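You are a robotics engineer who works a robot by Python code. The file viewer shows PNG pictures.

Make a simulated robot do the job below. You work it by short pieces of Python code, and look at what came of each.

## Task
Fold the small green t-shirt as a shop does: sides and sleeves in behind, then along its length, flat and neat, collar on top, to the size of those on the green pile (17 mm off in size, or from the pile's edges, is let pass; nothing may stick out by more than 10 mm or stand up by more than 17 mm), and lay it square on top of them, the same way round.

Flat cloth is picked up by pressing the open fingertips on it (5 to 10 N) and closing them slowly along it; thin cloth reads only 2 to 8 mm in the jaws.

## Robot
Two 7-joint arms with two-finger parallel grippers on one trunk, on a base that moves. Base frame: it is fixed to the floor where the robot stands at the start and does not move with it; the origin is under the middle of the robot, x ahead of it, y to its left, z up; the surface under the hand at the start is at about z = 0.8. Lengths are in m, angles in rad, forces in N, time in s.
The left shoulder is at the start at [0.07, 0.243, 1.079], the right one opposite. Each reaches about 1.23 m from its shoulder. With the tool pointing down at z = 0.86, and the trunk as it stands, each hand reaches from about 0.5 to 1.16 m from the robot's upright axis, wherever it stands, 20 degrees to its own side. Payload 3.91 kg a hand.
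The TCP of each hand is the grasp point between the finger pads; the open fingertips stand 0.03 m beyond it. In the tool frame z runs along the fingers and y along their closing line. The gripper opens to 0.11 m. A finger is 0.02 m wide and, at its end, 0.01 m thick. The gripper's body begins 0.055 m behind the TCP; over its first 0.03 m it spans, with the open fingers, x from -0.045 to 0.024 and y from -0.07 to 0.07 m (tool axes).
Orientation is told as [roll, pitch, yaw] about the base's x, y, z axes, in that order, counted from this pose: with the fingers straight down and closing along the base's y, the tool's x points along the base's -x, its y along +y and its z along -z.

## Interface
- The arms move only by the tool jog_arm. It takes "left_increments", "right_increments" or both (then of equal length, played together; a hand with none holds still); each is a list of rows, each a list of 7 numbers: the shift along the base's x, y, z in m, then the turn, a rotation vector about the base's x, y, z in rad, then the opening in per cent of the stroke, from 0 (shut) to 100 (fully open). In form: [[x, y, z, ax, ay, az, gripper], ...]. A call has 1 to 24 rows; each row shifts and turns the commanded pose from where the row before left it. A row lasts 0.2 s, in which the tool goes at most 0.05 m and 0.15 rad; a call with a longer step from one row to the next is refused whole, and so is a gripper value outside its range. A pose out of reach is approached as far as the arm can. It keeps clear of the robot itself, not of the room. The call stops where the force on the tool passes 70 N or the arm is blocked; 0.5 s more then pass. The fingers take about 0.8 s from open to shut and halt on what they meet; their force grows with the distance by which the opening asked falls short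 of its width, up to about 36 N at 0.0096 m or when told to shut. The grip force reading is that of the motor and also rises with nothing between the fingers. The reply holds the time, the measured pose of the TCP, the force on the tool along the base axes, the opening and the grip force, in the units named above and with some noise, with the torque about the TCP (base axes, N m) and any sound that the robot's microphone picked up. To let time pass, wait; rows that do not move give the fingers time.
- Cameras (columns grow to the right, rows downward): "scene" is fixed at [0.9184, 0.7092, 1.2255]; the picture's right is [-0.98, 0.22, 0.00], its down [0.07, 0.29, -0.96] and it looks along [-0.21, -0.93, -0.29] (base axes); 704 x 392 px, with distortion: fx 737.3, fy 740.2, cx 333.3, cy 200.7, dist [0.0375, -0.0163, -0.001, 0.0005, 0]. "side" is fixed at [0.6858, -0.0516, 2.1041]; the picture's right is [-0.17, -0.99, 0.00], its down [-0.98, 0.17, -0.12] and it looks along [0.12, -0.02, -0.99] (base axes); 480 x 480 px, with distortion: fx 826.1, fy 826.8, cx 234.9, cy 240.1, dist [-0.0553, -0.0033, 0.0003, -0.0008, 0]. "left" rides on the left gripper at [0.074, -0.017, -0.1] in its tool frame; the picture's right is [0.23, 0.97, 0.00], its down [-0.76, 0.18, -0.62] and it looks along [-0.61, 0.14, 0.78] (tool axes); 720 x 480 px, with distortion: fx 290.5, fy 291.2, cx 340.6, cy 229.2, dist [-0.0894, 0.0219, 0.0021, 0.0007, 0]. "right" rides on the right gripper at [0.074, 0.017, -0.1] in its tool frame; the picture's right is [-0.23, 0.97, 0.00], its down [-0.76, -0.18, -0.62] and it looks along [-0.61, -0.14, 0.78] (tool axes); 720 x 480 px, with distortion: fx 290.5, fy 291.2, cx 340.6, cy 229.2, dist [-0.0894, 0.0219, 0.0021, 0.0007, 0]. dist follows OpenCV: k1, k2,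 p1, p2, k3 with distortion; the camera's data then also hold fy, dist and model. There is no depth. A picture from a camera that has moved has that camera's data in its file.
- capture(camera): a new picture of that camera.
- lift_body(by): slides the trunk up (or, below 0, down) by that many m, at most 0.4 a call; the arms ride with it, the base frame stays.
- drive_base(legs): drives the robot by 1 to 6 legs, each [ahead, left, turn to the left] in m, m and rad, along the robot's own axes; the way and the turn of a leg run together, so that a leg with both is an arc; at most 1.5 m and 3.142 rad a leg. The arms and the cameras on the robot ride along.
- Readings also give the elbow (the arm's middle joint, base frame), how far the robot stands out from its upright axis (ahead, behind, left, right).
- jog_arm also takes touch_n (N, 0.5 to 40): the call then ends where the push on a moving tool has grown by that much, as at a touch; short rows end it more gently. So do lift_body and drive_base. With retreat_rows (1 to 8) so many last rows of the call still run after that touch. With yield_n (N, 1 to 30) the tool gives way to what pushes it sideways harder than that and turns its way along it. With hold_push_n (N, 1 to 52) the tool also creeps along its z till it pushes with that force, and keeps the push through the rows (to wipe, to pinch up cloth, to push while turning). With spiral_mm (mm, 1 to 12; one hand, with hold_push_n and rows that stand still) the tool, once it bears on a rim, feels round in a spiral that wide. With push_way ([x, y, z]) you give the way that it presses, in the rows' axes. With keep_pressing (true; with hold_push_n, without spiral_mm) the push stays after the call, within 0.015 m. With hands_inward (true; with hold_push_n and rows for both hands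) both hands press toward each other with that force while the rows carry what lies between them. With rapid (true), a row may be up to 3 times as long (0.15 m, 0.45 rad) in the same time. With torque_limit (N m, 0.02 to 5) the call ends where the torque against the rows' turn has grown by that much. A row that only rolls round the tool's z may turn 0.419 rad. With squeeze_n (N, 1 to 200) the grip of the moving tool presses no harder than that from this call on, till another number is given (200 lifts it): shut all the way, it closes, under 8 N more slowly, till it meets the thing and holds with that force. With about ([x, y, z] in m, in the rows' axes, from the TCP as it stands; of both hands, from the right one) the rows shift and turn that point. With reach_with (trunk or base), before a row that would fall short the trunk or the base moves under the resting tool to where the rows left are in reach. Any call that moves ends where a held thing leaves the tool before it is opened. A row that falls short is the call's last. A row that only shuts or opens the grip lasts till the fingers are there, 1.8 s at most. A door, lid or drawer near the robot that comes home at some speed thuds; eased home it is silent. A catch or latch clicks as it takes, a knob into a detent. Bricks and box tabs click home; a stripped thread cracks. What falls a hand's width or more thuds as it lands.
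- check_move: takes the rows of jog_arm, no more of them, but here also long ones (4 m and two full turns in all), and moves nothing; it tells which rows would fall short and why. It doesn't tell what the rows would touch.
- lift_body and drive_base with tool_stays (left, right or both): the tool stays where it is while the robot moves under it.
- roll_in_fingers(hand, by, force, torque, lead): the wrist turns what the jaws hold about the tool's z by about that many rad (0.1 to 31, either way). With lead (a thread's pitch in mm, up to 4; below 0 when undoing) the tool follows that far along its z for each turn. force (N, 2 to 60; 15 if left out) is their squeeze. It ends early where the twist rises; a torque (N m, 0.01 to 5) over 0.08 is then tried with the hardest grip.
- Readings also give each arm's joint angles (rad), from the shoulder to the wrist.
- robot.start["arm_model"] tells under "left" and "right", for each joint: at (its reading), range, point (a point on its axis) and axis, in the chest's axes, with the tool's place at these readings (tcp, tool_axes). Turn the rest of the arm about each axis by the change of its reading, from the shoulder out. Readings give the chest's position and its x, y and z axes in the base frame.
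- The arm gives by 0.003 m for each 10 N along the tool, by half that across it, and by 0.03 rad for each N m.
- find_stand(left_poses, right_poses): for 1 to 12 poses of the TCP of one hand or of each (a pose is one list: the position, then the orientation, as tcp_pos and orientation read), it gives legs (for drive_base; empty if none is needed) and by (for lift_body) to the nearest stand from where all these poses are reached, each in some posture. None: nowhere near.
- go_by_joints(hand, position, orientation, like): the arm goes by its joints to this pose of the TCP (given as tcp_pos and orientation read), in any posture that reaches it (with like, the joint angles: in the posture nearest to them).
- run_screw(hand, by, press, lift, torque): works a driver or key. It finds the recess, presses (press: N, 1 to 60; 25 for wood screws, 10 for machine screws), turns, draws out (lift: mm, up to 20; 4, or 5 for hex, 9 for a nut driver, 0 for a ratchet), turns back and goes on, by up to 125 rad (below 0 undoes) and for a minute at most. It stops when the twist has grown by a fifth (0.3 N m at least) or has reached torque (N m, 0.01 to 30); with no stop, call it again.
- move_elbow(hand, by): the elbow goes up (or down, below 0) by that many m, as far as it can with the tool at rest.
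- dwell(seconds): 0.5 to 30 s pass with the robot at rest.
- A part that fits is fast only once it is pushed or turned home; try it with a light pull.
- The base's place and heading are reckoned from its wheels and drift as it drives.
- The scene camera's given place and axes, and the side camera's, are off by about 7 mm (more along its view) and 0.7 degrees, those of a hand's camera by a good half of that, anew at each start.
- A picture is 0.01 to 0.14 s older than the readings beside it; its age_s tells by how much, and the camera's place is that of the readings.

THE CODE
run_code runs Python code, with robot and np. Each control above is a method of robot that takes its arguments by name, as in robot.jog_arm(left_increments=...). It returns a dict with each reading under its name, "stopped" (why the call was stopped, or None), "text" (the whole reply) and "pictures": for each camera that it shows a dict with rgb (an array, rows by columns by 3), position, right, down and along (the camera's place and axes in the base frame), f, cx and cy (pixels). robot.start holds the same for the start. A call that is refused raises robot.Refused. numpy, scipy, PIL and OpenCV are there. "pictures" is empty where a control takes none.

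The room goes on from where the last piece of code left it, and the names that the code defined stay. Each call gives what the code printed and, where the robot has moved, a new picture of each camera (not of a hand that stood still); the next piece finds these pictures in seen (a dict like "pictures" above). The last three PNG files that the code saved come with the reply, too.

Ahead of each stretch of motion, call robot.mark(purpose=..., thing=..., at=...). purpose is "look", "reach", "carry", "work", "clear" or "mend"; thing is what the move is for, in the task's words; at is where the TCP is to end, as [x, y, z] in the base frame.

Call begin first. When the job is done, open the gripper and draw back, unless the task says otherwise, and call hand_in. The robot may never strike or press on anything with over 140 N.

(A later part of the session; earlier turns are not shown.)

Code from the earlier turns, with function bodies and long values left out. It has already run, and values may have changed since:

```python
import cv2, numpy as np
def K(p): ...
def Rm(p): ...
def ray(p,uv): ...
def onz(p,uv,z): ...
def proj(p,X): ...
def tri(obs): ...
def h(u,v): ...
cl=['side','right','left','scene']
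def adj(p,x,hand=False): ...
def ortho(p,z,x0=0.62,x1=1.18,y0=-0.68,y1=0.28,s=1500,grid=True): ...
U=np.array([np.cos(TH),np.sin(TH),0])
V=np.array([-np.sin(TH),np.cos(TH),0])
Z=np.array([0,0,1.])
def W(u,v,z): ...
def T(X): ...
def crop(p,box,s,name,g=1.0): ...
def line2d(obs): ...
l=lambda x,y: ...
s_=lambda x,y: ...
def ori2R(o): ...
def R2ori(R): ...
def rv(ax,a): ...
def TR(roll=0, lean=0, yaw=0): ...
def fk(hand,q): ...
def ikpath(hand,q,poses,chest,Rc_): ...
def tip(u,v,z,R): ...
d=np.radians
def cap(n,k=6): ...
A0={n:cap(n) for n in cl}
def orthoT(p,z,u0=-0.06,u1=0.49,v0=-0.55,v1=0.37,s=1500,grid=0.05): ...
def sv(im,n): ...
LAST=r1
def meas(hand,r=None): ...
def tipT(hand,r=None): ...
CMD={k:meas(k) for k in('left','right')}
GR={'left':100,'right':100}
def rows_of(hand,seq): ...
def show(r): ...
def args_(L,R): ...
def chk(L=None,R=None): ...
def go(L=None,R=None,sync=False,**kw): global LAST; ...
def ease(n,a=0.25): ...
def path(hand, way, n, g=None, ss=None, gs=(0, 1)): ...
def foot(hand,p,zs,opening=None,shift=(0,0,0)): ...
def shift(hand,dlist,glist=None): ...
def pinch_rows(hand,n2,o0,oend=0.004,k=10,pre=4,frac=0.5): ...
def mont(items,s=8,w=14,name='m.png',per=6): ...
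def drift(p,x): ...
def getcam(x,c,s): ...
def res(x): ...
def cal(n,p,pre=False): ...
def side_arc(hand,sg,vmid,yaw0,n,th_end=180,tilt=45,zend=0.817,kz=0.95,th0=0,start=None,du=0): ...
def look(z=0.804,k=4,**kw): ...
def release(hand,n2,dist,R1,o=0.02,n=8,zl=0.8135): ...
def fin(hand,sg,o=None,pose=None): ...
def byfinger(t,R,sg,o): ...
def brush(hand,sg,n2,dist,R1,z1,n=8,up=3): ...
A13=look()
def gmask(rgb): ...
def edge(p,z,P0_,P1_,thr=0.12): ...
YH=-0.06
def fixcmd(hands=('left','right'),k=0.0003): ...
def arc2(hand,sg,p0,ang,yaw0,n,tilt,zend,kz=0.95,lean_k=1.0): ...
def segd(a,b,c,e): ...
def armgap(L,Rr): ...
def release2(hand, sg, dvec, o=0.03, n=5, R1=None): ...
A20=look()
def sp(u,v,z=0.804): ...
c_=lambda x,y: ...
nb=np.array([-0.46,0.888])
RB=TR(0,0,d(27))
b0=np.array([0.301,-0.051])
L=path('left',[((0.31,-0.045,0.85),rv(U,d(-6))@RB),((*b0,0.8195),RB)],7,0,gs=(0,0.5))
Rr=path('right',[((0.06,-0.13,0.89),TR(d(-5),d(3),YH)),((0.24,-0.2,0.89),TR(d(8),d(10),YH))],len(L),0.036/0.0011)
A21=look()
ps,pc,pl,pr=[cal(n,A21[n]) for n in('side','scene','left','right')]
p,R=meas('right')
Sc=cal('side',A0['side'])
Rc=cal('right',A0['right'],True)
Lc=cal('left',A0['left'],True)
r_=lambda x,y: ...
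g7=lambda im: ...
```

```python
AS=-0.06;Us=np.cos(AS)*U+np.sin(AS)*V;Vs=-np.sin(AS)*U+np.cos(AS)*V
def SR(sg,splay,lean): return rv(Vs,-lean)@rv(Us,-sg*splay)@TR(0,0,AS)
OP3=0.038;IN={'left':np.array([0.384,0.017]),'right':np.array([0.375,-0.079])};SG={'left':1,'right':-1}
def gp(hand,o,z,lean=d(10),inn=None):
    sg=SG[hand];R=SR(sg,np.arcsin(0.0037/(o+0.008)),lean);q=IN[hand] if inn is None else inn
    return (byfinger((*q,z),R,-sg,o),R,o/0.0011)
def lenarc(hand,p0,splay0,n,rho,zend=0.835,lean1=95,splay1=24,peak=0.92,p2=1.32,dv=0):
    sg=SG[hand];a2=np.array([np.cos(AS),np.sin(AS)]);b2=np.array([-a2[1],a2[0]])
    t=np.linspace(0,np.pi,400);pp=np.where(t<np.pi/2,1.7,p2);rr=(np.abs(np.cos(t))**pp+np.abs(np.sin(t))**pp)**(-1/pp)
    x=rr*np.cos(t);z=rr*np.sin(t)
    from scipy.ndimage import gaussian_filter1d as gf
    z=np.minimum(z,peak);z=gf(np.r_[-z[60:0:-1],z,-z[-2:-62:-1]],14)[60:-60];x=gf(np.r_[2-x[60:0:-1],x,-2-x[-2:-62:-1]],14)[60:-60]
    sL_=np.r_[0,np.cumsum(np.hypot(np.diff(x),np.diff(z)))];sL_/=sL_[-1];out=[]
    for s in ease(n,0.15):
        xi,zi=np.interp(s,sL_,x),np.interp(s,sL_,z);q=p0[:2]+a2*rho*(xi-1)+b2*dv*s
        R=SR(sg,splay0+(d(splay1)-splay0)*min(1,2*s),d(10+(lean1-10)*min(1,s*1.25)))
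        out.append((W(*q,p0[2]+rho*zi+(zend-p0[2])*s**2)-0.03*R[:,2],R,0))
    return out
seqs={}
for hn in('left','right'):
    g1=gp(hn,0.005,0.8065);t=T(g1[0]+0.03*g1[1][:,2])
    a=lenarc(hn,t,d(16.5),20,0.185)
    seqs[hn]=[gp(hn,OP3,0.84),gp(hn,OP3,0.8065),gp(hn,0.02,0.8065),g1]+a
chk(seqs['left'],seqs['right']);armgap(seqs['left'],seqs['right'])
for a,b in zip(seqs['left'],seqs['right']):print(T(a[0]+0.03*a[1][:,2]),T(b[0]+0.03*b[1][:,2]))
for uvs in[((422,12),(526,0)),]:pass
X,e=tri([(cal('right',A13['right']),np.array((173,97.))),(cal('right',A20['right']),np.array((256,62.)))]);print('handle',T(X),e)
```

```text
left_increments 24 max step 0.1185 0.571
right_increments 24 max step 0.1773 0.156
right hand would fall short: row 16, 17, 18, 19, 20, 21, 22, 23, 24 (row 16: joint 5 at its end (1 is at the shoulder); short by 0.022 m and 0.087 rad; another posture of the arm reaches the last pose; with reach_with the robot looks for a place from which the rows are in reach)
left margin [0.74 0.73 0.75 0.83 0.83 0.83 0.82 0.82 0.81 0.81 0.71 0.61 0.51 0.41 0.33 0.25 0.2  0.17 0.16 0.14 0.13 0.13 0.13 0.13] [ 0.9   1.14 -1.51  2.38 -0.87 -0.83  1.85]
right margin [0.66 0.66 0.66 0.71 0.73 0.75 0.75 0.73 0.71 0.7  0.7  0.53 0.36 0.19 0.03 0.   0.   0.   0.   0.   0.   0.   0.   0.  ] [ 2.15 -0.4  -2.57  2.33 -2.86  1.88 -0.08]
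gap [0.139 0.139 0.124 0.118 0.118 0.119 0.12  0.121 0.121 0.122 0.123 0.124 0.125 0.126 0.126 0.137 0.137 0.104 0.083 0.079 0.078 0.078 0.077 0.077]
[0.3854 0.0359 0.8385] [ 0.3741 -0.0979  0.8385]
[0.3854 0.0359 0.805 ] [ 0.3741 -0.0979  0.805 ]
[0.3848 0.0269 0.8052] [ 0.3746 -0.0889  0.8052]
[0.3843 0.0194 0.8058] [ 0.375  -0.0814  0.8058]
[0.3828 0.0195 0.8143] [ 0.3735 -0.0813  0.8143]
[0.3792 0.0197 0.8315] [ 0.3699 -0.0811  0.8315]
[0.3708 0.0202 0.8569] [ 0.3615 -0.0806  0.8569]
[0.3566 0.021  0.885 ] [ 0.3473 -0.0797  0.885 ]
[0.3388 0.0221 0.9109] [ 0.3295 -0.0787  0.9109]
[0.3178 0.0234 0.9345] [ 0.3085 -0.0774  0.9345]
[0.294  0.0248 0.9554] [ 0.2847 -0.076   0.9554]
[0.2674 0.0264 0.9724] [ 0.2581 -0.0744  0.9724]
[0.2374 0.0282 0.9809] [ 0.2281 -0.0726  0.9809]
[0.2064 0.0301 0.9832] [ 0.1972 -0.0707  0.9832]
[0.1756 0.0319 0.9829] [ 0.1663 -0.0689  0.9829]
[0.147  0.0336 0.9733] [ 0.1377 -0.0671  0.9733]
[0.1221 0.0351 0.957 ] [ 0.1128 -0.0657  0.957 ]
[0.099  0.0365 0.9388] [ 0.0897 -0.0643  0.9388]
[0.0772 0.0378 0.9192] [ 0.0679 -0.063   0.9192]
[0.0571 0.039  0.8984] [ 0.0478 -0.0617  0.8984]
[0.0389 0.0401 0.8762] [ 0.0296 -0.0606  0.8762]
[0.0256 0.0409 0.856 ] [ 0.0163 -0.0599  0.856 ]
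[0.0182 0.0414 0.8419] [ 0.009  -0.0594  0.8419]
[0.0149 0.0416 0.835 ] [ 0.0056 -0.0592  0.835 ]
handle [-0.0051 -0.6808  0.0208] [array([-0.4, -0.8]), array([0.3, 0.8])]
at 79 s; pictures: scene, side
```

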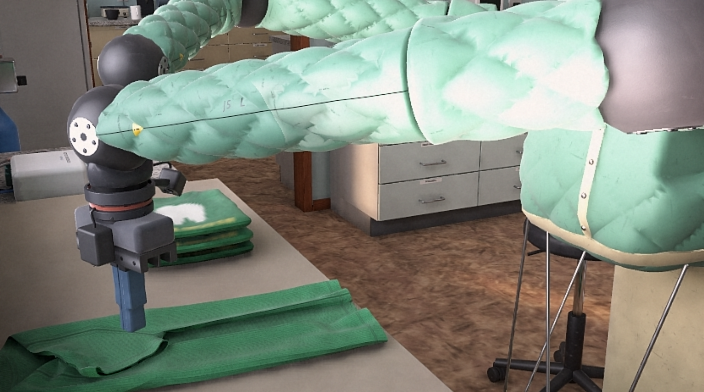

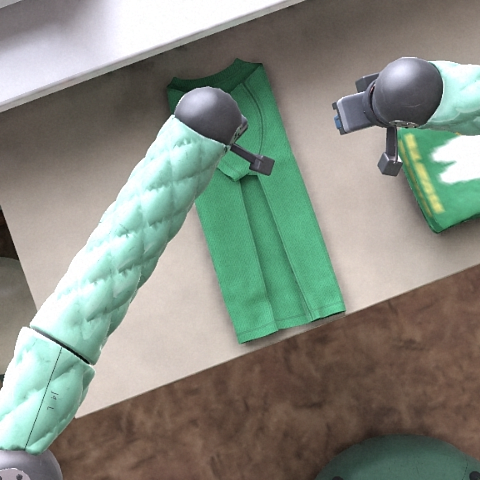

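```python
def mk(lean1,splay1,n=20):
    S_={}
    for hn in('left','right'):
        g1=gp(hn,0.005,0.8065);t=T(g1[0]+0.03*g1[1][:,2])
        S_[hn]=[gp(hn,OP3,0.84),gp(hn,OP3,0.8065),gp(hn,0.02,0.8065),g1]+lenarc(hn,t,d(16.5),n,0.185,lean1=lean1,splay1=splay1[hn=='right'])
    return S_
for lean1,sp1 in[(95,(24,35)),(95,(24,45)),(95,(24,55)),(95,(24,65)),(85,(24,45)),(80,(24,35)),(95,(30,5))]:
    S_=mk(lean1,sp1);print(lean1,sp1,robot.check_move(**args_(S_['left'],S_['right']))['text'])
    o=ikpath('right',LAST['right_joint angles'],[(p,R) for p,R,g in S_['right']],np.array(LAST['chest position']),np.array(LAST['chest axes']).T)
    print('   ',[np.round(o[i][0],2) for i in(15,19,23)],o[-1][2])
```

```text
95 (24, 35) right hand would fall short: row 16, 17, 18, 19, 20, 21, 22, 23, 24 (row 16: joint 5 at its end (1 is at the shoulder); short by 0.008 m and 0.035 rad; another posture of the arm reaches the last pose; with reach_with the robot looks for a place from which the rows are in reach)
    [array([ 0.59,  0.27, -0.59,  2.21, -2.86,  1.16, -2.62]), array([ 0.14,  0.11, -0.49,  2.32, -2.86,  0.74, -3.  ]), array([-0.02,  0.12, -0.51,  2.32, -2.86,  0.61, -3.  ])] [-0.5241 -0.4116  0.5433]
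95 (24, 45) right hand would fall short: row 21, 22, 23, 24 (row 21: joint 5, 7 at its end (1 is at the shoulder); short by 0.021 m and 0.017 rad; another posture of the arm reaches the last pose; with reach_with the robot looks for a place from which the rows are in reach)
    [array([ 1.15,  0.72, -1.24,  2.18, -2.86,  0.75, -1.92]), array([ 0.25,  0.31, -0.56,  2.29, -2.86,  0.66, -3.  ]), array([ 0.1 ,  0.32, -0.59,  2.3 , -2.86,  0.55, -3.  ])] [-0.4602 -0.5149  0.5694]
95 (24, 55) every row is in reach
    [array([ 1.23,  0.78, -1.33,  2.13, -2.78,  0.49, -1.93]), array([ 0.5 ,  0.6 , -0.81,  2.26, -2.86,  0.47, -2.68]), array([ 0.3 ,  0.56, -0.75,  2.27, -2.86,  0.42, -2.85])] [-0.3782 -0.6252  0.6387]
95 (24, 65) every row is in reach
    [array([ 1.22,  0.8 , -1.33,  2.07, -2.43,  0.26, -2.27]), array([ 0.75,  0.76, -1.05,  2.21, -2.78,  0.26, -2.56]), array([ 0.55,  0.73, -0.99,  2.23, -2.82,  0.23, -2.68])] [-0.304  -0.6995  0.7329]
85 (24, 45) every row is in reach
    [array([ 1.43,  0.76, -1.51,  2.17, -2.8 ,  0.71, -1.66]), array([ 0.32,  0.34, -0.59,  2.32, -2.86,  0.82, -2.82]), array([ 0.11,  0.27, -0.55,  2.33, -2.86,  0.74, -3.  ])] [-0.4563 -0.4884  0.563 ]
80 (24, 35) right hand would fall short: row 18, 19, 20, 21, 22, 23, 24 (row 18: joint 5 at its end (1 is at the shoulder); short by 0.027 m and 0.07 rad; another posture of the arm reaches the last pose; with reach_with the robot looks for a place from which the rows are in reach)
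    [array([ 1.63,  0.7 , -1.69,  2.19, -2.77,  0.91, -1.47]), array([ 0.18,  0.02, -0.45,  2.35, -2.86,  1.06, -3.  ]), array([ 0.02,  0.05, -0.48,  2.37, -2.86,  0.93, -3.  ])] [-0.504  -0.3739  0.5424]
95 (30, 5) right hand would fall short: row 24 (row 24: joint 3, 6 at its end (1 is at the shoulder); short by 0.009 m and 0.0 rad; another posture of the arm reaches the last pose; with reach_with the robot looks for a place from which the rows are in reach)
    [array([ 1.97,  0.35, -2.09,  2.17, -2.75,  1.53, -1.04]), array([ 2.05, -0.05, -2.47,  2.25, -2.86,  1.94, -0.52]), array([ 2.  , -0.24, -2.57,  2.24, -2.74,  2.01, -0.3 ])] [-0.0605 -0.2088  1.2708]
at 79 s; pictures: scene, side
```

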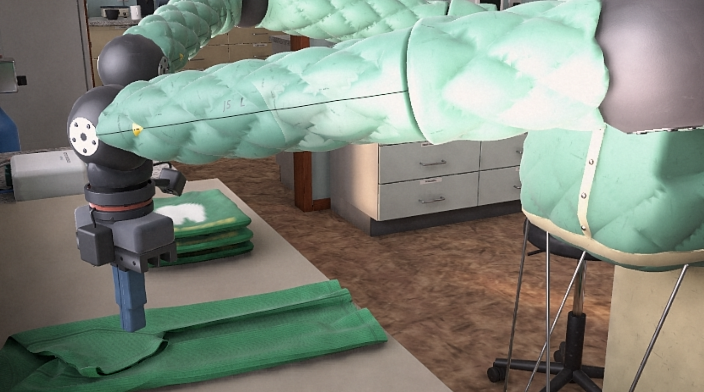

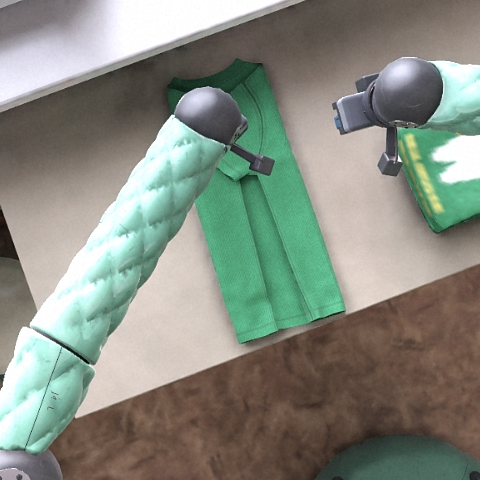

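```python
ch=np.array(LAST['chest position']);Rch=np.array(LAST['chest axes']).T
def jp(hand,q):
    t,R,P,A=fk(hand,q);return T(ch+np.r_[P[[1,3,5]],(t+0.03*R[:,2])[None]]@Rch.T)
q0=np.array(LAST['right_joint angles']);qf=q0+np.array([0,0,0,0,np.pi,-2*q0[5],np.pi])
print(fk('right',q0)[0],fk('right',qf)[0])
S_=mk(95,(24,24))
tgt=tip(0.33,-0.15,0.875,SR(-1,d(6),d(10)))
q1=ikpath('right',qf,[tgt],ch,Rch)[0][0];print(np.round(q1,2))
JL=jp('left',LAST['left_joint angles']);JL2=jp('left',ikpath('left',LAST['left_joint angles'],[S_['left'][0][:2]],ch,Rch)[0][0])
gap=lambda a,b:min(segd(a[i],a[i+1],b[j],b[j+1]) for i in range(3) for j in range(3))
for f in np.linspace(0,1,9):
    J=jp('right',q0+(q1-q0)*f);print(np.round(J[2],3),np.round(J[3],3),round(gap(J,JL),3),round(gap(J,JL2),3))
# later poses
def CR(sg,splay,lean,yaw=0):
    # clamp pose: jaws close across the cloth's faces, camera outward; lean 90 = level from the front, 0 = straight down
    return rv(Z,yaw)@rv(Vs,-lean)@rv(Us,-sg*splay)@TR(0,0,AS-sg*np.pi/2)
later={}
for hn in('left','right'):
    sg=SG[hn];a=[]
    a.append(tip(-0.03,-0.005+sg*0.06,0.805,CR(sg,d(20),d(90))));a.append(tip(0.0,-0.005+sg*0.06,0.93,CR(sg,d(20),d(45))));a.append(tip(0.08,-0.01+sg*0.06,1.06,CR(sg,d(20),0)))
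    for y,c in((30,(0.1,-0.1)),(60,(0.12,-0.2)),(93.4,(0.126,-0.28))):
        b=rv(Z,d(y))@Vs*sg*0.06;a.append(tip(c[0]+b@U,c[1]+b@V,1.09,CR(sg,d(20),0,d(y))))
    a.append(tip(0.126-sg*0.06,-0.38,0.97,CR(sg,d(20),d(20),d(93.4))));a.append(tip(0.126-sg*0.06,-0.445,0.875,CR(sg,d(20),d(35),d(93.4))))
    later[hn]=a
JJ={}
for hn,q in(('left',LAST['left_joint angles']),('right',q1)):
    o=ikpath(hn,q,[(p,R) for p,R,g in S_[hn]]+later[hn],ch,Rch);JJ[hn]=[jp(hn,x[0]) for x in o]
    for x in o[3:24:5]+o[24:]:print(hn,np.round(x[0],2),round(x[1],4),np.round(x[2],2),round(x[3],2))
print(np.round([gap(a,b) for a,b in zip(JJ['left'],JJ['right'])],3))
print(np.round([segd(a[2],a[2],b[1],b[2]) for a,b in zip(JJ['left'],JJ['right'])][24:],3))
```

```text
[ 0.8356 -0.0913 -0.1434] [ 0.8355 -0.0914 -0.1433]
[ 1.75  0.41 -1.85  1.35  1.69 -1.22  0.99]
[ 0.193 -0.228  1.114] [ 0.232 -0.199  0.9  ] 0.22 0.28
[ 0.206 -0.221  1.112] [ 0.219 -0.102  0.927] 0.128 0.21
[ 0.219 -0.214  1.109] [ 0.24  -0.033  0.986] 0.055 0.145
[ 0.232 -0.207  1.106] [ 0.296 -0.006  1.043] 0.048 0.082
[ 0.245 -0.2    1.103] [ 0.368 -0.021  1.068] 0.116 0.08
[ 0.257 -0.193  1.1  ] [ 0.426 -0.063  1.046] 0.169 0.139
[ 0.269 -0.185  1.097] [ 0.444 -0.11   0.987] 0.193 0.178
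[ 0.28  -0.178  1.094] [ 0.409 -0.141  0.919] 0.197 0.187
[ 0.291 -0.171  1.091] [ 0.33  -0.15   0.875] 0.185 0.195
left [ 1.59  0.5  -1.74  1.18  1.8  -1.12  0.53] 0.0 [-0.06  0.36  1.08] 0.83
left [ 1.7   0.71 -1.75  1.59  1.5  -0.84  0.76] 0.0 [-0.12  0.45  1.13] 0.81
left [ 1.64  0.99 -1.66  2.1   0.65 -0.67  1.27] 0.0 [-0.23  0.56  1.1 ] 0.41
left [ 1.1   1.12 -1.47  2.36 -0.55 -0.76  1.73] 0.0 [-0.32  0.6   0.96] 0.16
left [ 0.9   1.14 -1.51  2.38 -0.87 -0.83  1.85] 0.0001 [-0.35  0.6   0.92] 0.13
left [ 1.07  1.16 -1.81  2.45 -0.85 -1.01  0.31] 0.0 [-0.34  0.61  0.96] 0.06
left [ 1.71  1.17 -1.74  2.48  0.88 -0.94 -0.23] 0.0 [-0.31  0.61  1.11] 0.03
left [ 1.92  0.9  -1.66  1.91  2.04 -1.39 -0.63] 0.0 [-0.21  0.53  1.2 ] 0.6
left [ 2.04  0.76 -1.71  1.97  1.92 -1.26  0.09] 0.0 [-0.18  0.47  1.26] 0.54
left [ 2.13  0.5  -1.79  1.95  1.79 -1.21  0.83] 0.0 [-0.13  0.35  1.34] 0.56
left [ 2.21  0.2  -1.85  1.79  1.81 -1.29  1.51] 0.0 [-0.11  0.2   1.39] 0.6
left [ 2.13 -0.16 -1.98  1.56  1.79 -1.47  1.5 ] 0.0 [-0.09  0.01  1.35] 0.24
left [ 1.94 -0.39 -2.04  1.3   1.71 -1.69  1.43] 0.0 [-0.09 -0.11  1.24] 0.01
right [ 1.61  0.31 -1.78  1.16  1.73 -1.07  0.87] 0.0 [-0.02 -0.49  1.09] 0.71
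right [ 1.78  0.45 -1.85  1.57  1.32 -0.85  1.24] 0.0 [-0.05 -0.56  1.17] 0.71
right [ 1.79  0.59 -1.84  2.07  0.47 -1.01  1.76] 0.0 [-0.08 -0.63  1.18] 0.45
right [ 1.59  0.54 -2.01  2.29 -0.37 -1.48  1.88] 0.0 [-0.06 -0.6   1.08] 0.22
right [ 1.45  0.48 -2.11  2.31 -0.57 -1.63  1.88] 0.0001 [-0.05 -0.58  1.  ] 0.21
right [ 1.68  0.21 -2.4   2.34 -0.3  -1.9   0.67] 0.0 [-0.01 -0.45  1.11] 0.1
right [ 2.08  0.46 -2.08  2.38  0.76 -1.09  0.59] 0.0 [-0.1  -0.57  1.31] 0.13
right [ 2.12  0.53 -1.9   1.86  2.12 -1.09 -0.32] 0.0 [-0.12 -0.6   1.33] 0.66
right [ 2.02  0.61 -1.79  1.68  2.23 -1.39 -1.01] 0.0 [-0.12 -0.64  1.28] 0.62
right [ 1.95  0.61 -1.74  1.5   2.23 -1.67 -1.64] 0.0 [-0.11 -0.64  1.25] 0.33
right [ 1.95  0.58 -1.76  1.42  2.15 -1.87 -2.26] 0.0 [-0.1  -0.62  1.25] 0.14
right [ 1.72  0.83 -1.64  1.49  2.15 -1.68 -2.49] 0.0 [-0.15 -0.73  1.14] 0.33
right [ 1.53  0.94 -1.58  1.44  2.24 -1.57 -2.76] 0.0 [-0.19 -0.77  1.07] 0.24
[0.134 0.134 0.116 0.101 0.101 0.101 0.101 0.101 0.101 0.101 0.101 0.101 0.101 0.101 0.101 0.101 0.101 0.101 0.101 0.101 0.101 0.101 0.101 0.101 0.12  0.12
 0.12  0.12  0.12  0.12  0.12  0.115]
[0.27  0.27  0.27  0.27  0.267 0.187 0.153 0.115]
at 79 s; pictures: none, as the robot has not moved
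```

```python
for k in('left','right'): CMD[k]=meas(k)
L=path('left',[((0.35,0.085,0.87),SR(1,d(16),d(10)))],6,OP3/0.0011)
tgt=tip(0.285,-0.175,0.885,SR(-1,d(8),d(10)))
q1=ikpath('right',qf,[tgt],ch,Rch)[0][0]
JL2=jp('left',ikpath('left',LAST['left_joint angles'],[L[-1][:2]],ch,Rch)[0][0])
for f in np.linspace(0,1,9):
    J=jp('right',q0+(q1-q0)*f);print(np.round(J[3],3),round(gap(J,JL2),3),end=' | ')
robot.mark(purpose='reach',thing='shoulders of the small green t-shirt',at=list(L[-1][0]))
r=go(L,None)
robot.mark(purpose='reach',thing='shoulders of the small green t-shirt',at=list(tgt[0]))
try:
    LAST=robot.go_by_joints(hand='right',position=[float(x) for x in tgt[0]],orientation=[float(x) for x in R2ori(tgt[1])],like=[float(x) for x in q1]);show(LAST);CMD['right']=meas('right')
except robot.Refused as e: print('refused',e)
```

```text
[ 0.232 -0.199  0.9  ] 0.309 | [ 0.211 -0.106  0.928] 0.242 | [ 0.223 -0.041  0.987] 0.192 | [ 0.27  -0.016  1.046] 0.159 | [ 0.335 -0.032  1.072] 0.171 | [ 0.389 -0.074  1.053] 0.213 | [ 0.403 -0.122  0.996] 0.243 | [ 0.366 -0.158  0.928] 0.251 | [ 0.285 -0.175  0.885] 0.268 | left tip [0.3499 0.0846 0.869 ] ori [-0.281, -0.178, 0.133] F [0.6, 0.6, 0.7] open 0.0376 grip 0.0 q [1.676, 0.658, -1.733, 1.354, 1.805, -1.18, 0.559]
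right tip [ 0.2399 -0.1983  0.8906] ori [0.147, -0.16, 0.108] F [0.2, 0.4, -0.3] open 0.0363 grip 0.0 q [1.819, 0.606, -1.852, 1.679, -1.478, 1.206, -2.005]
stopped: None t 81.4 base [0.1177, -0.3656, 0.199]
["left joints allow a turn about the tool's z of: [3.491, -2.793]"]
left tip [0.35   0.0847 0.8689] ori [-0.281, -0.178, 0.133] F [0.9, 1.0, 0.3] open 0.0376 grip 0.0 q [1.676, 0.66, -1.733, 1.356, 1.805, -1.18, 0.559]
right tip [ 0.2851 -0.1747  0.8846] ori [0.14, -0.171, 0.128] F [0.2, 0.3, 0.0] open 0.0363 grip 0.1 q [1.751, 0.532, -1.785, 1.545, 1.635, -1.243, 1.07]
stopped: None t 87.0 base [0.1177, -0.3656, 0.199]
at 87 s; pictures: scene, right, left, side
```

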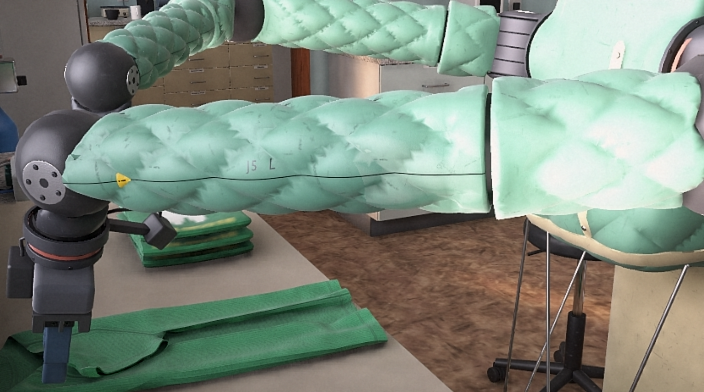

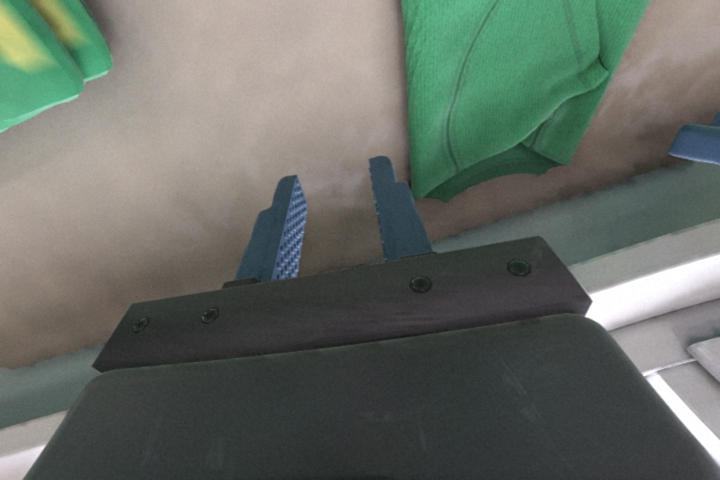

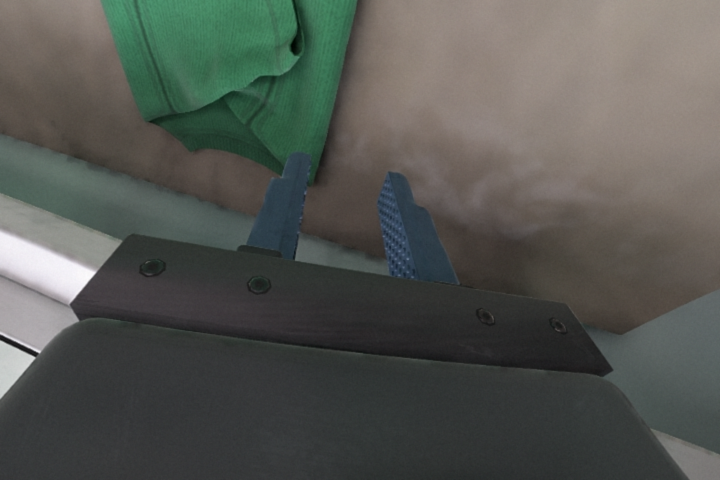

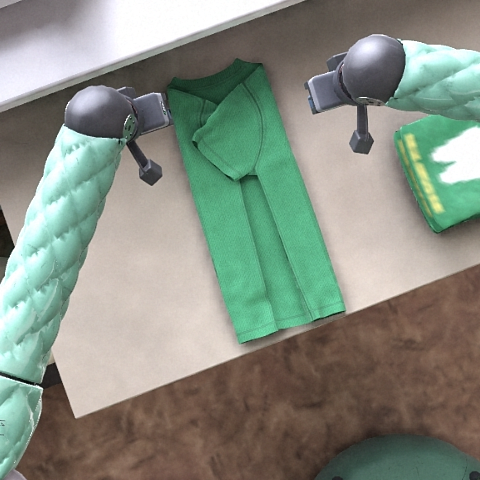

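```python
A22=look()
for k in('left','right'): CMD[k]=meas(k)
S_=mk(95,(24,24));txt=robot.check_move(**args_(S_['left'],S_['right']))['text'];print(txt)
def tw(g): return (T(g[0]+0.03*g[1][:,2]),g[1])
if 'every row' in txt:
    L=path('left',[tw(gp('left',OP3,0.845)),tw(gp('left',OP3,0.827))],9,OP3/0.0011)
    Rr=path('right',[tw(gp('right',OP3,0.845)),tw(gp('right',OP3,0.827))],9,GR['right'])
    robot.mark(purpose='reach',thing='shoulders of the small green t-shirt',at=list(L[-1][0]-0.022*Z))
    r=go(L,Rr)
    A23={n:cap(n,3) for n in('left','right')}
    sv(g7(np.hstack([foot(n,cal(n,A23[n]),[(0.804,(255,0,0))])[100:550,480:930] for n in('left','right')])).repeat(2,0).repeat(2,1),'o2.png')
```

```text
every row is in reach
left tip [0.3854 0.0364 0.8254] ori [-0.082, -0.169, 0.127] F [0.3, 0.1, 0.7] open 0.0376 grip 0.0 q [1.679, 0.487, -1.822, 1.23, 1.681, -1.222, 0.649]
right tip [ 0.3739 -0.0983  0.8263] ori [0.08, -0.175, 0.134] F [0.4, 0.3, -0.2] open 0.0363 grip 0.1 q [1.662, 0.288, -1.792, 1.187, 1.618, -1.248, 0.963]
stopped: None t 89.8 base [0.1177, -0.3656, 0.199]
["left joints allow a turn about the tool's z of: [3.491, -2.618]", "right joints allow a turn about the tool's z of: [2.094, -3.84]"]
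at 90 s; pictures: scene, right, left, side, o1.png, o2.png
```

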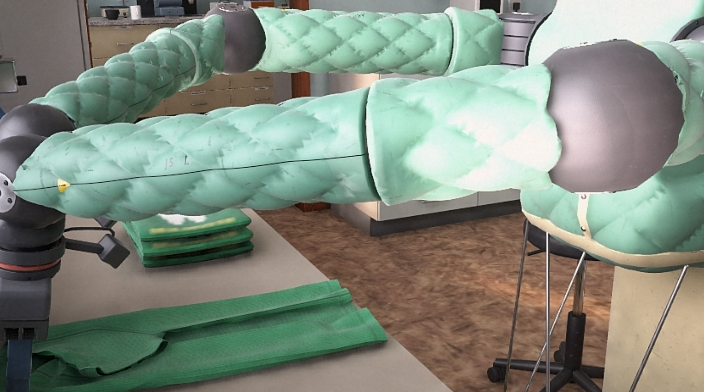

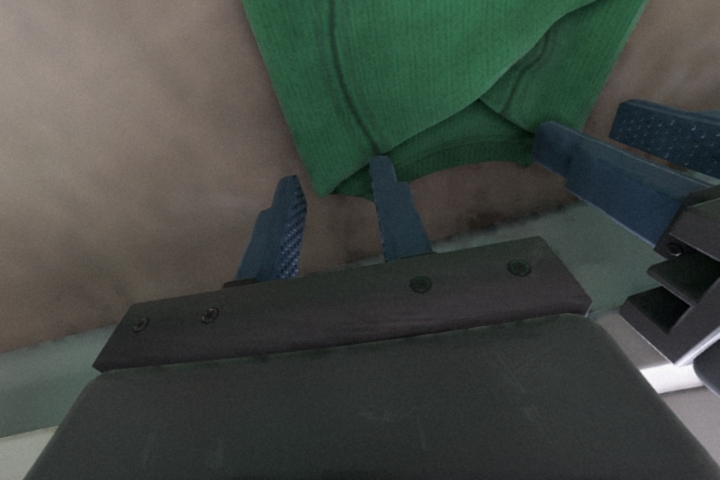

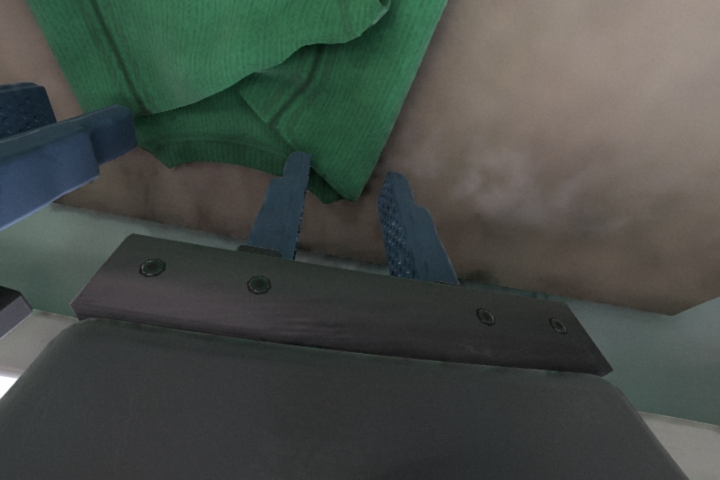

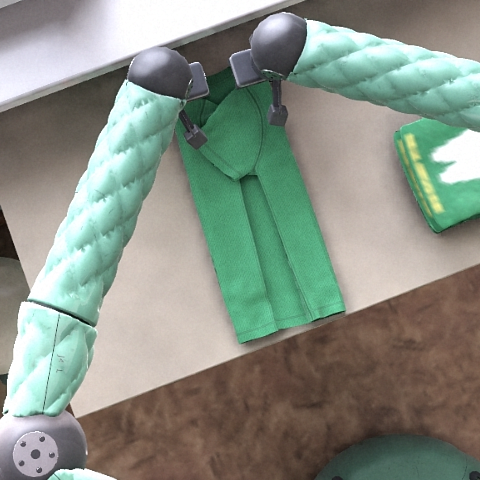

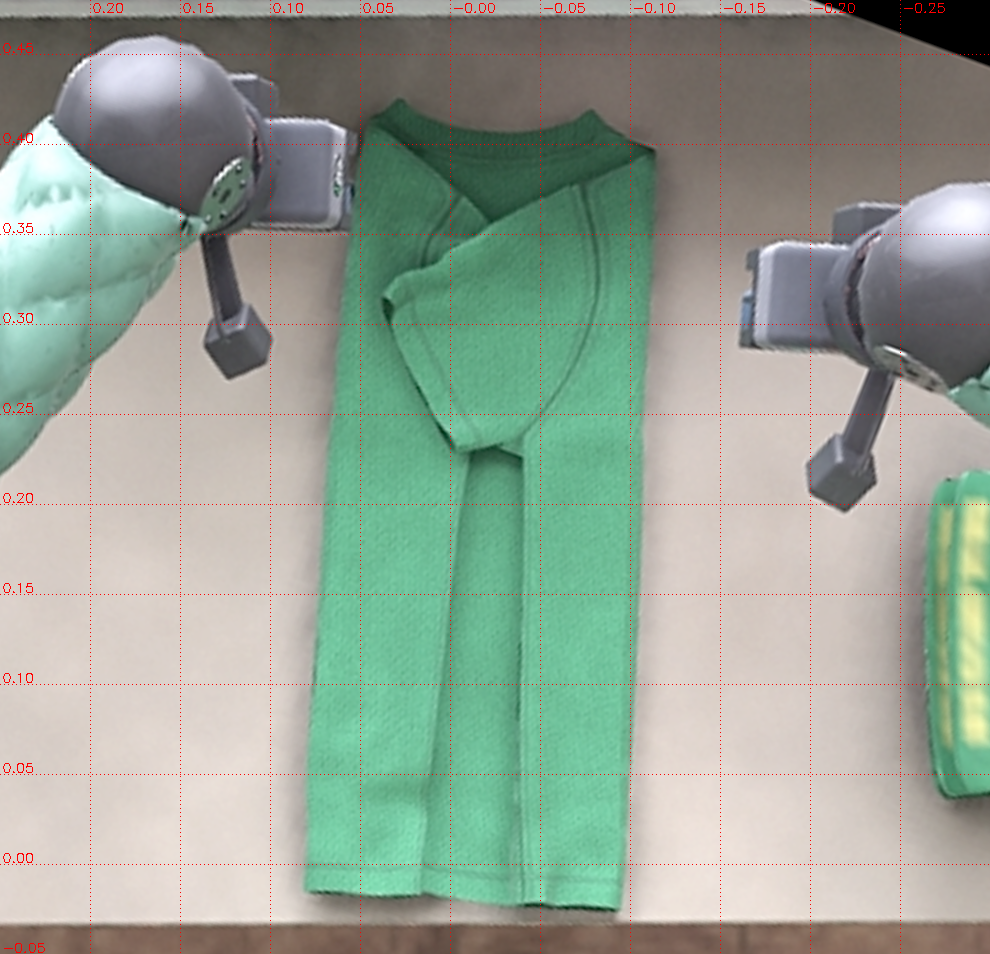

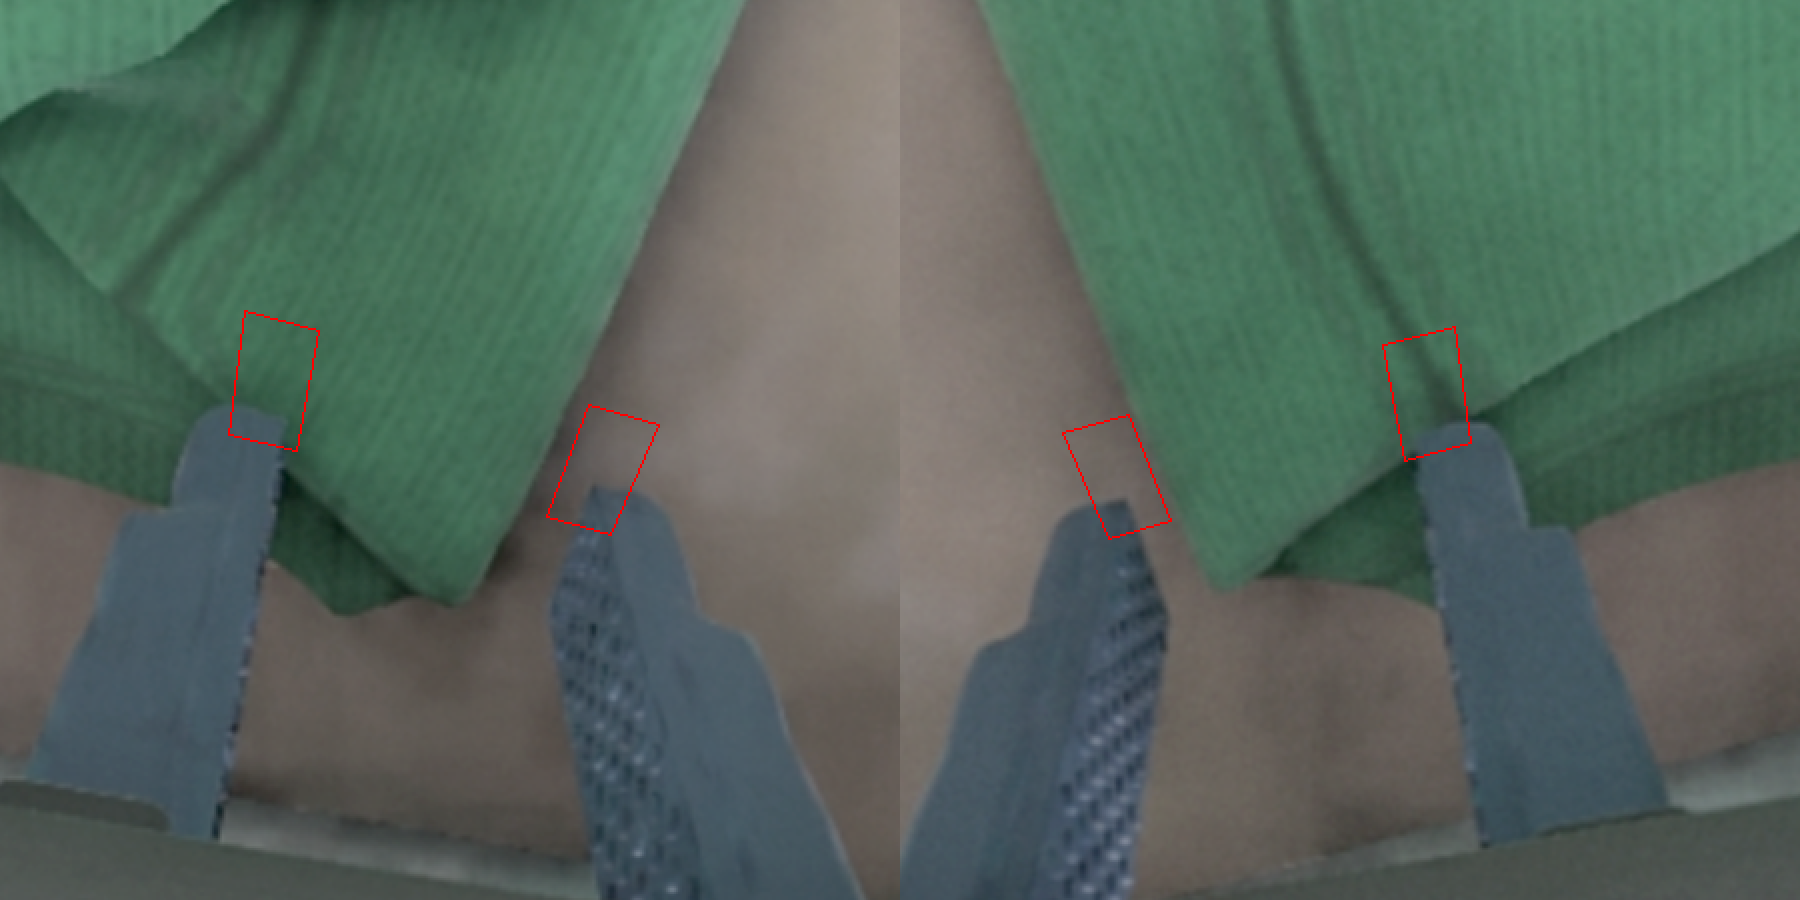

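```python
dl=[(0,0,-0.005)]*3+[(0,0,-0.003)]*3
r=go(shift('left',dl),shift('right',dl),touch_n=3)
for hn in('left','right'): print(hn,fin(hn,-SG[hn]),fin(hn,SG[hn]))
```

```text
left tip [0.3852 0.0355 0.8046] ori [-0.082, -0.169, 0.127] F [0.7, 0.3, 1.8] open 0.0376 grip 0.1 q [1.662, 0.482, -1.834, 1.225, 1.677, -1.197, 0.649]
right tip [ 0.3741 -0.0981  0.8042] ori [0.082, -0.176, 0.134] F [0.6, -0.2, 1.9] open 0.0363 grip 0.0 q [1.642, 0.283, -1.806, 1.18, 1.611, -1.222, 0.963]
stopped: stopped in row 6 (left hand): the force on the tool changed by as much as was asked; the commanded pose now lies on the row's line, as far along as the tool got t 91.8 base [0.1177, -0.3656, 0.199]
["left joints allow a turn about the tool's z of: [3.491, -2.618]", "right joints allow a turn about the tool's z of: [2.094, -3.84]", "stopped in row 6 (left hand): the force on the tool changed by as much as was asked; the commanded pose now lies on the row's line, as far along as the tool got"]
left [0.3838 0.0166 0.8062] [0.3867 0.0544 0.8031]
right [ 0.3749 -0.0802  0.8056] [ 0.3734 -0.116   0.8027]
at 92 s; pictures: scene, right, left, side
```

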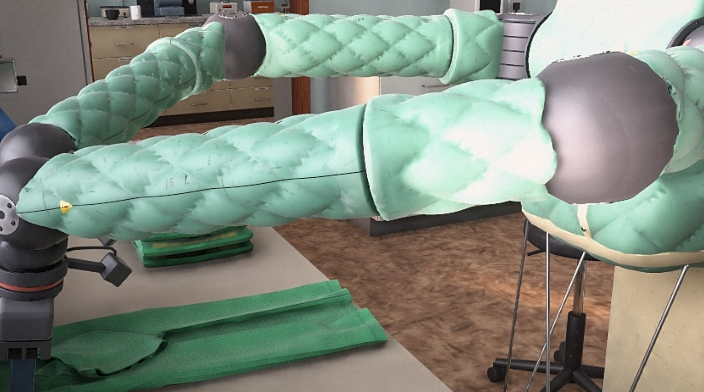

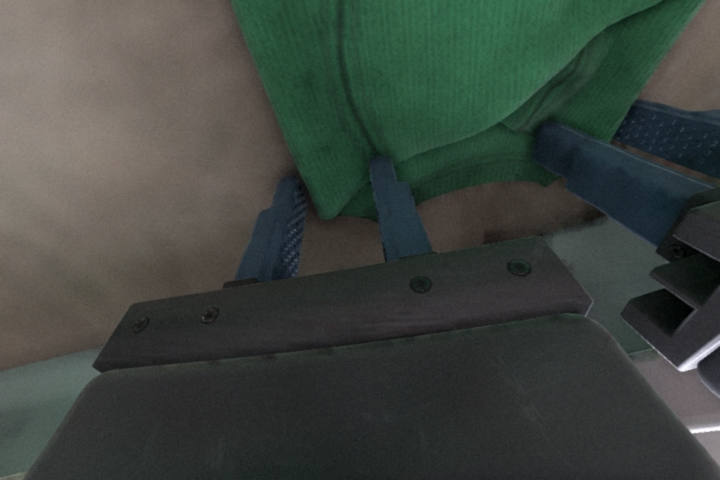

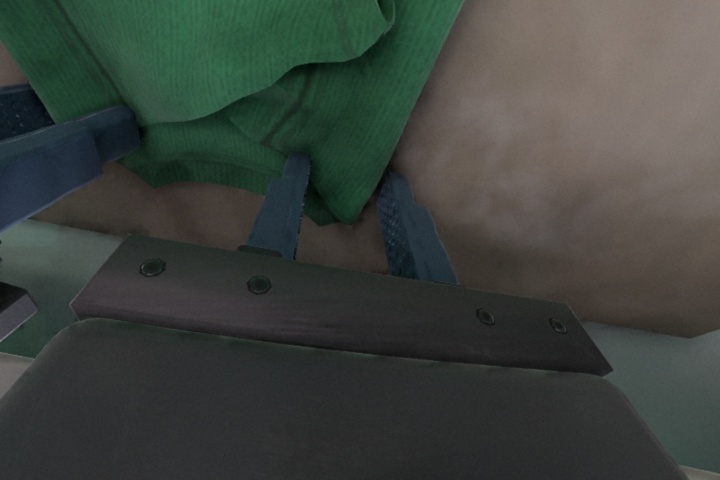

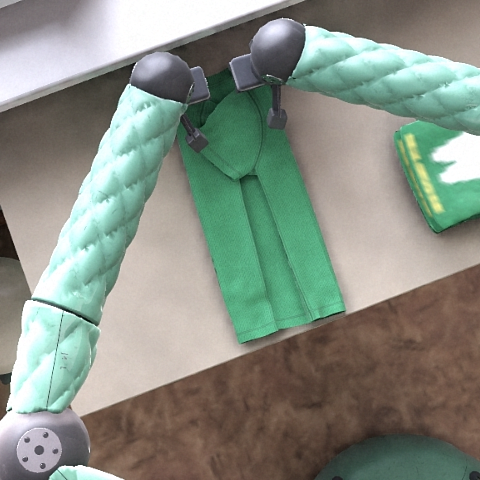

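```python
def scoop(hand,o0,k=7,oend=0.007,dh=0.0036,lean=d(10)):
    sg=SG[hand];t=fin(hand,-sg,o0);p0,Rp=CMD[hand];out=[(p0,Rp,GR[hand])]*3
    for i in range(k):
        o=o0+(oend-o0)*(i+1)/k;R=SR(sg,np.arcsin(dh/(o+0.008)),lean);out.append((byfinger(t,R,-sg,o),R,o/0.0011))
    return out+[(out[-1][0],out[-1][1],0)]*3
Lp,Rp_=scoop('left',0.0376),scoop('right',0.0363)
txt=robot.check_move(**args_(Lp,Rp_))['text'];print(txt)
if 'every row' in txt:
    robot.mark(purpose='work',thing='pinch the shoulders of the t-shirt',at=list(Lp[-1][0]))
    r=go(Lp,Rp_,hold_push_n=7);fixcmd(k=0.00033)
    A24={n:cap(n,3) for n in cl};crop(A24['right'],(240,60,660,280),3,'c1.png',0.6);crop(A24['left'],(40,60,460,280),3,'c2.png',0.6)
```

```text
every row is in reach
left tip [0.3851 0.0199 0.8049] ori [-0.245, -0.175, 0.134] F [-0.9, 1.1, 7.1] open 0.004 grip 27.0 q [1.606, 0.51, -1.749, 1.218, 1.752, -1.141, 0.579]
right tip [ 0.3754 -0.0841  0.8047] ori [0.244, -0.173, 0.127] F [1.2, -1.1, 6.2] open 0.005 grip 31.2 q [1.593, 0.321, -1.728, 1.194, 1.646, -1.133, 0.918]
stopped: None t 95.4 base [0.1177, -0.3656, 0.199]
["left joints allow a turn about the tool's z of: [3.491, -2.443]", "right joints allow a turn about the tool's z of: [2.094, -3.84]"]
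at 95 s; pictures: scene, right, left, side, c1.png, c2.png
```

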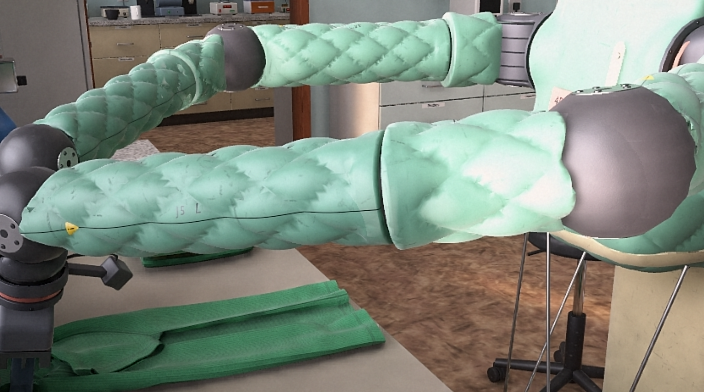

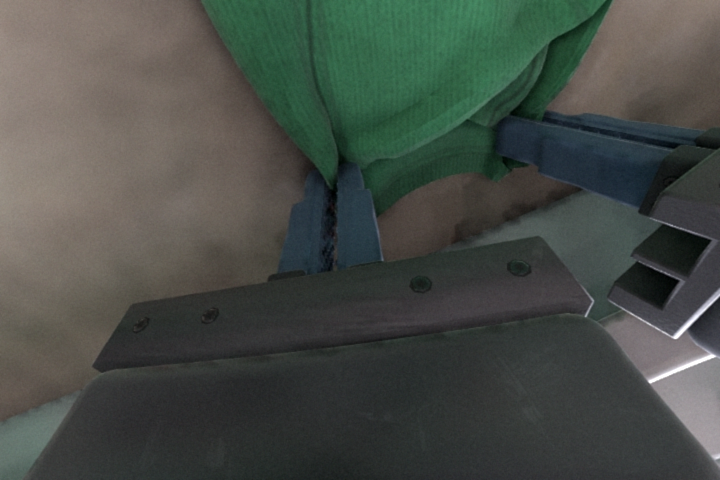

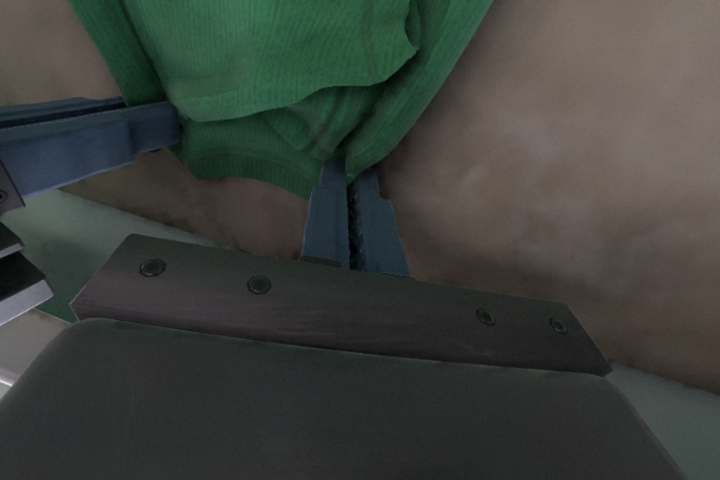

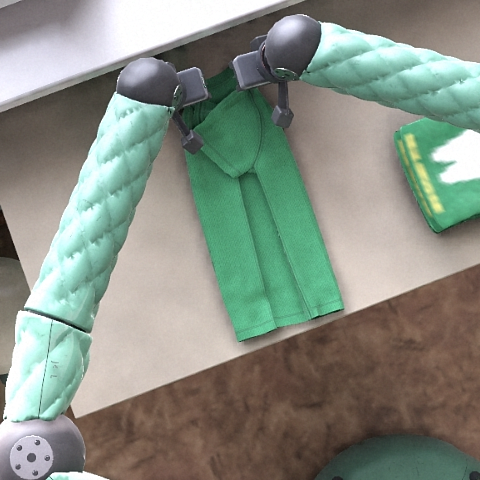

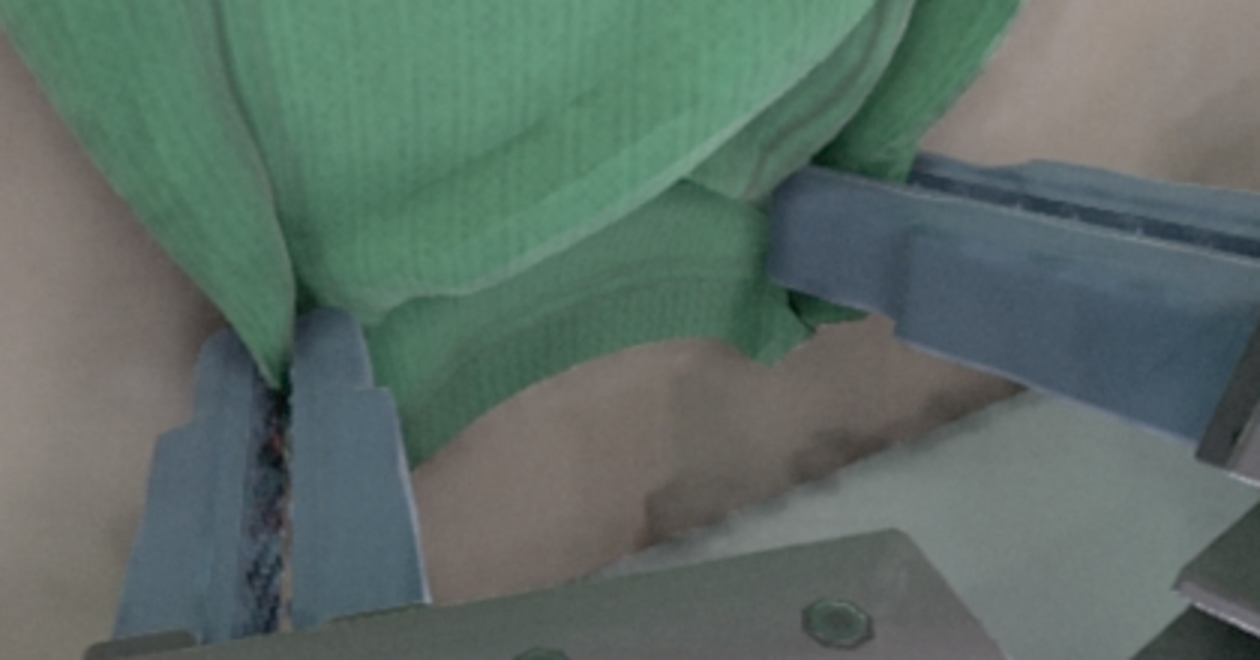

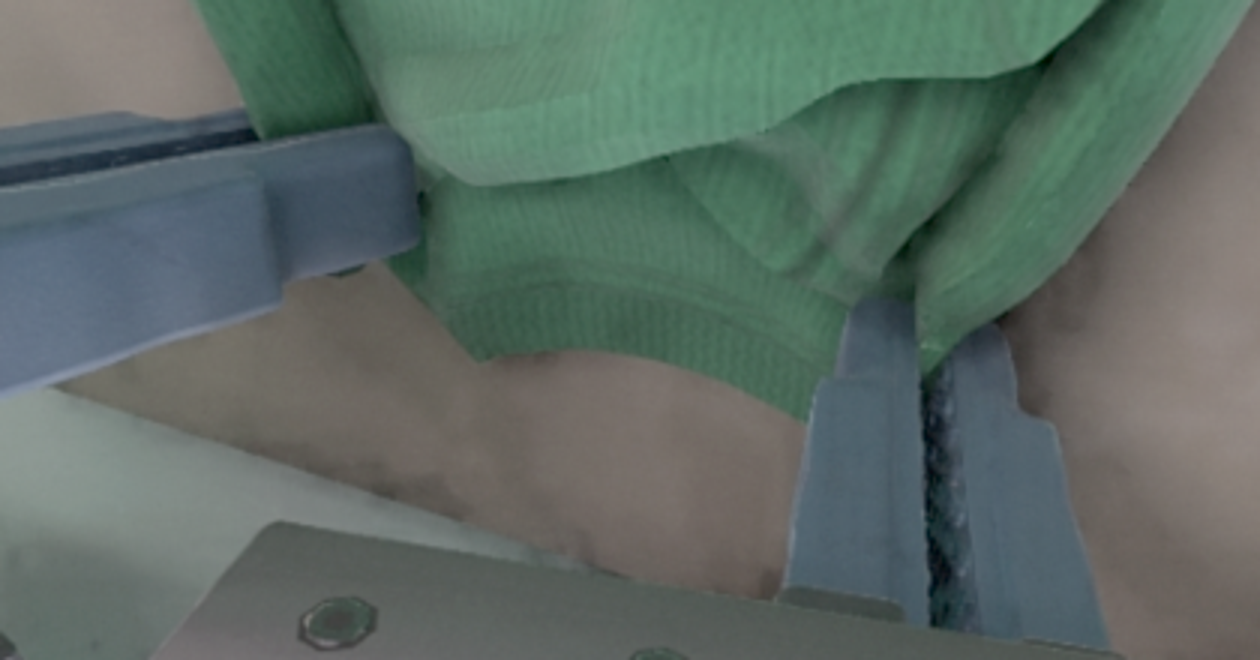

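```python
ps=cal('side',A24['side']);print([edge(ps,0.805,(-0.03,v),(0.03,v)) for v in(0.07,0.04,0,-0.04,-0.08)])
tl,tr=tipT('left'),tipT('right')
# the right grip sits 4 mm further from the collar than the left along the strip; its mirror image ends that much nearer the fold
LA=lenarc('left',tl,d(14),24,0.178,lean1=92,splay1=35,peak=0.92)
RA=lenarc('right',tr,d(14),24,0.175,lean1=92,splay1=35,peak=0.935)
a=args_(LA,RA);print([np.linalg.norm(np.array(v)[:,:3],axis=1).max() for v in a.values()],[np.linalg.norm(np.array(v)[:,3:6],axis=1).max() for v in a.values()])
txt=robot.check_move(**a)['text'];print(txt)
for i in(17,18,19,23):print(T(LA[i][0]+0.03*LA[i][1][:,2]),T(RA[i][0]+0.03*RA[i][1][:,2]))
if 'every row' in txt:
    robot.mark(purpose='work',thing='fold the t-shirt along its length, collar on top',at=list(LA[-1][0]))
    r=go(LA[:19],RA[:19])
    A25=look(z=0.81,u0=-0.12,u1=0.35);crop(A25['scene'],(100,150,520,392),4,'c1.png',0.8)
```

```text
[array([-0.013,  0.07 ]), array([-0.0148,  0.04  ]), array([-0.015,  0.   ]), array([-0.0196, -0.04  ]), array([-0.0223, -0.08  ])]
[np.float64(0.02582502222848639), np.float64(0.025468299107028074)] [np.float64(0.09263424206625966), np.float64(0.09263424206625964)]
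every row is in reach
[0.0897 0.0377 0.9153] [ 0.0852 -0.0666  0.9138]
[0.0734 0.0386 0.8988] [ 0.0691 -0.0657  0.8977]
[0.0583 0.0396 0.8815] [ 0.0543 -0.0648  0.8807]
[0.0297 0.0413 0.835 ] [ 0.026  -0.0631  0.835 ]
left tip [0.0723 0.0393 0.8974] ori [2.518, -1.532, -2.991] F [-0.4, 5.1, 0.4] open 0.0036 grip 27.7 q [0.738, 1.131, -1.079, 2.316, -0.485, -0.421, 1.588]
right tip [ 0.0687 -0.0649  0.8967] ori [-2.44, -1.534, -3.105] F [0.8, -1.7, -2.3] open 0.0046 grip 30.6 q [1.269, 0.7, -1.696, 2.293, -0.469, -1.094, 1.656]
stopped: None t 99.8 base [0.1177, -0.3656, 0.199]
["left joints allow a turn about the tool's z of: [5.411, -3.665]", "right joints allow a turn about the tool's z of: [3.142, -5.411]"]
at 100 s; pictures: scene, right, left, side, o1.png, c1.png
```

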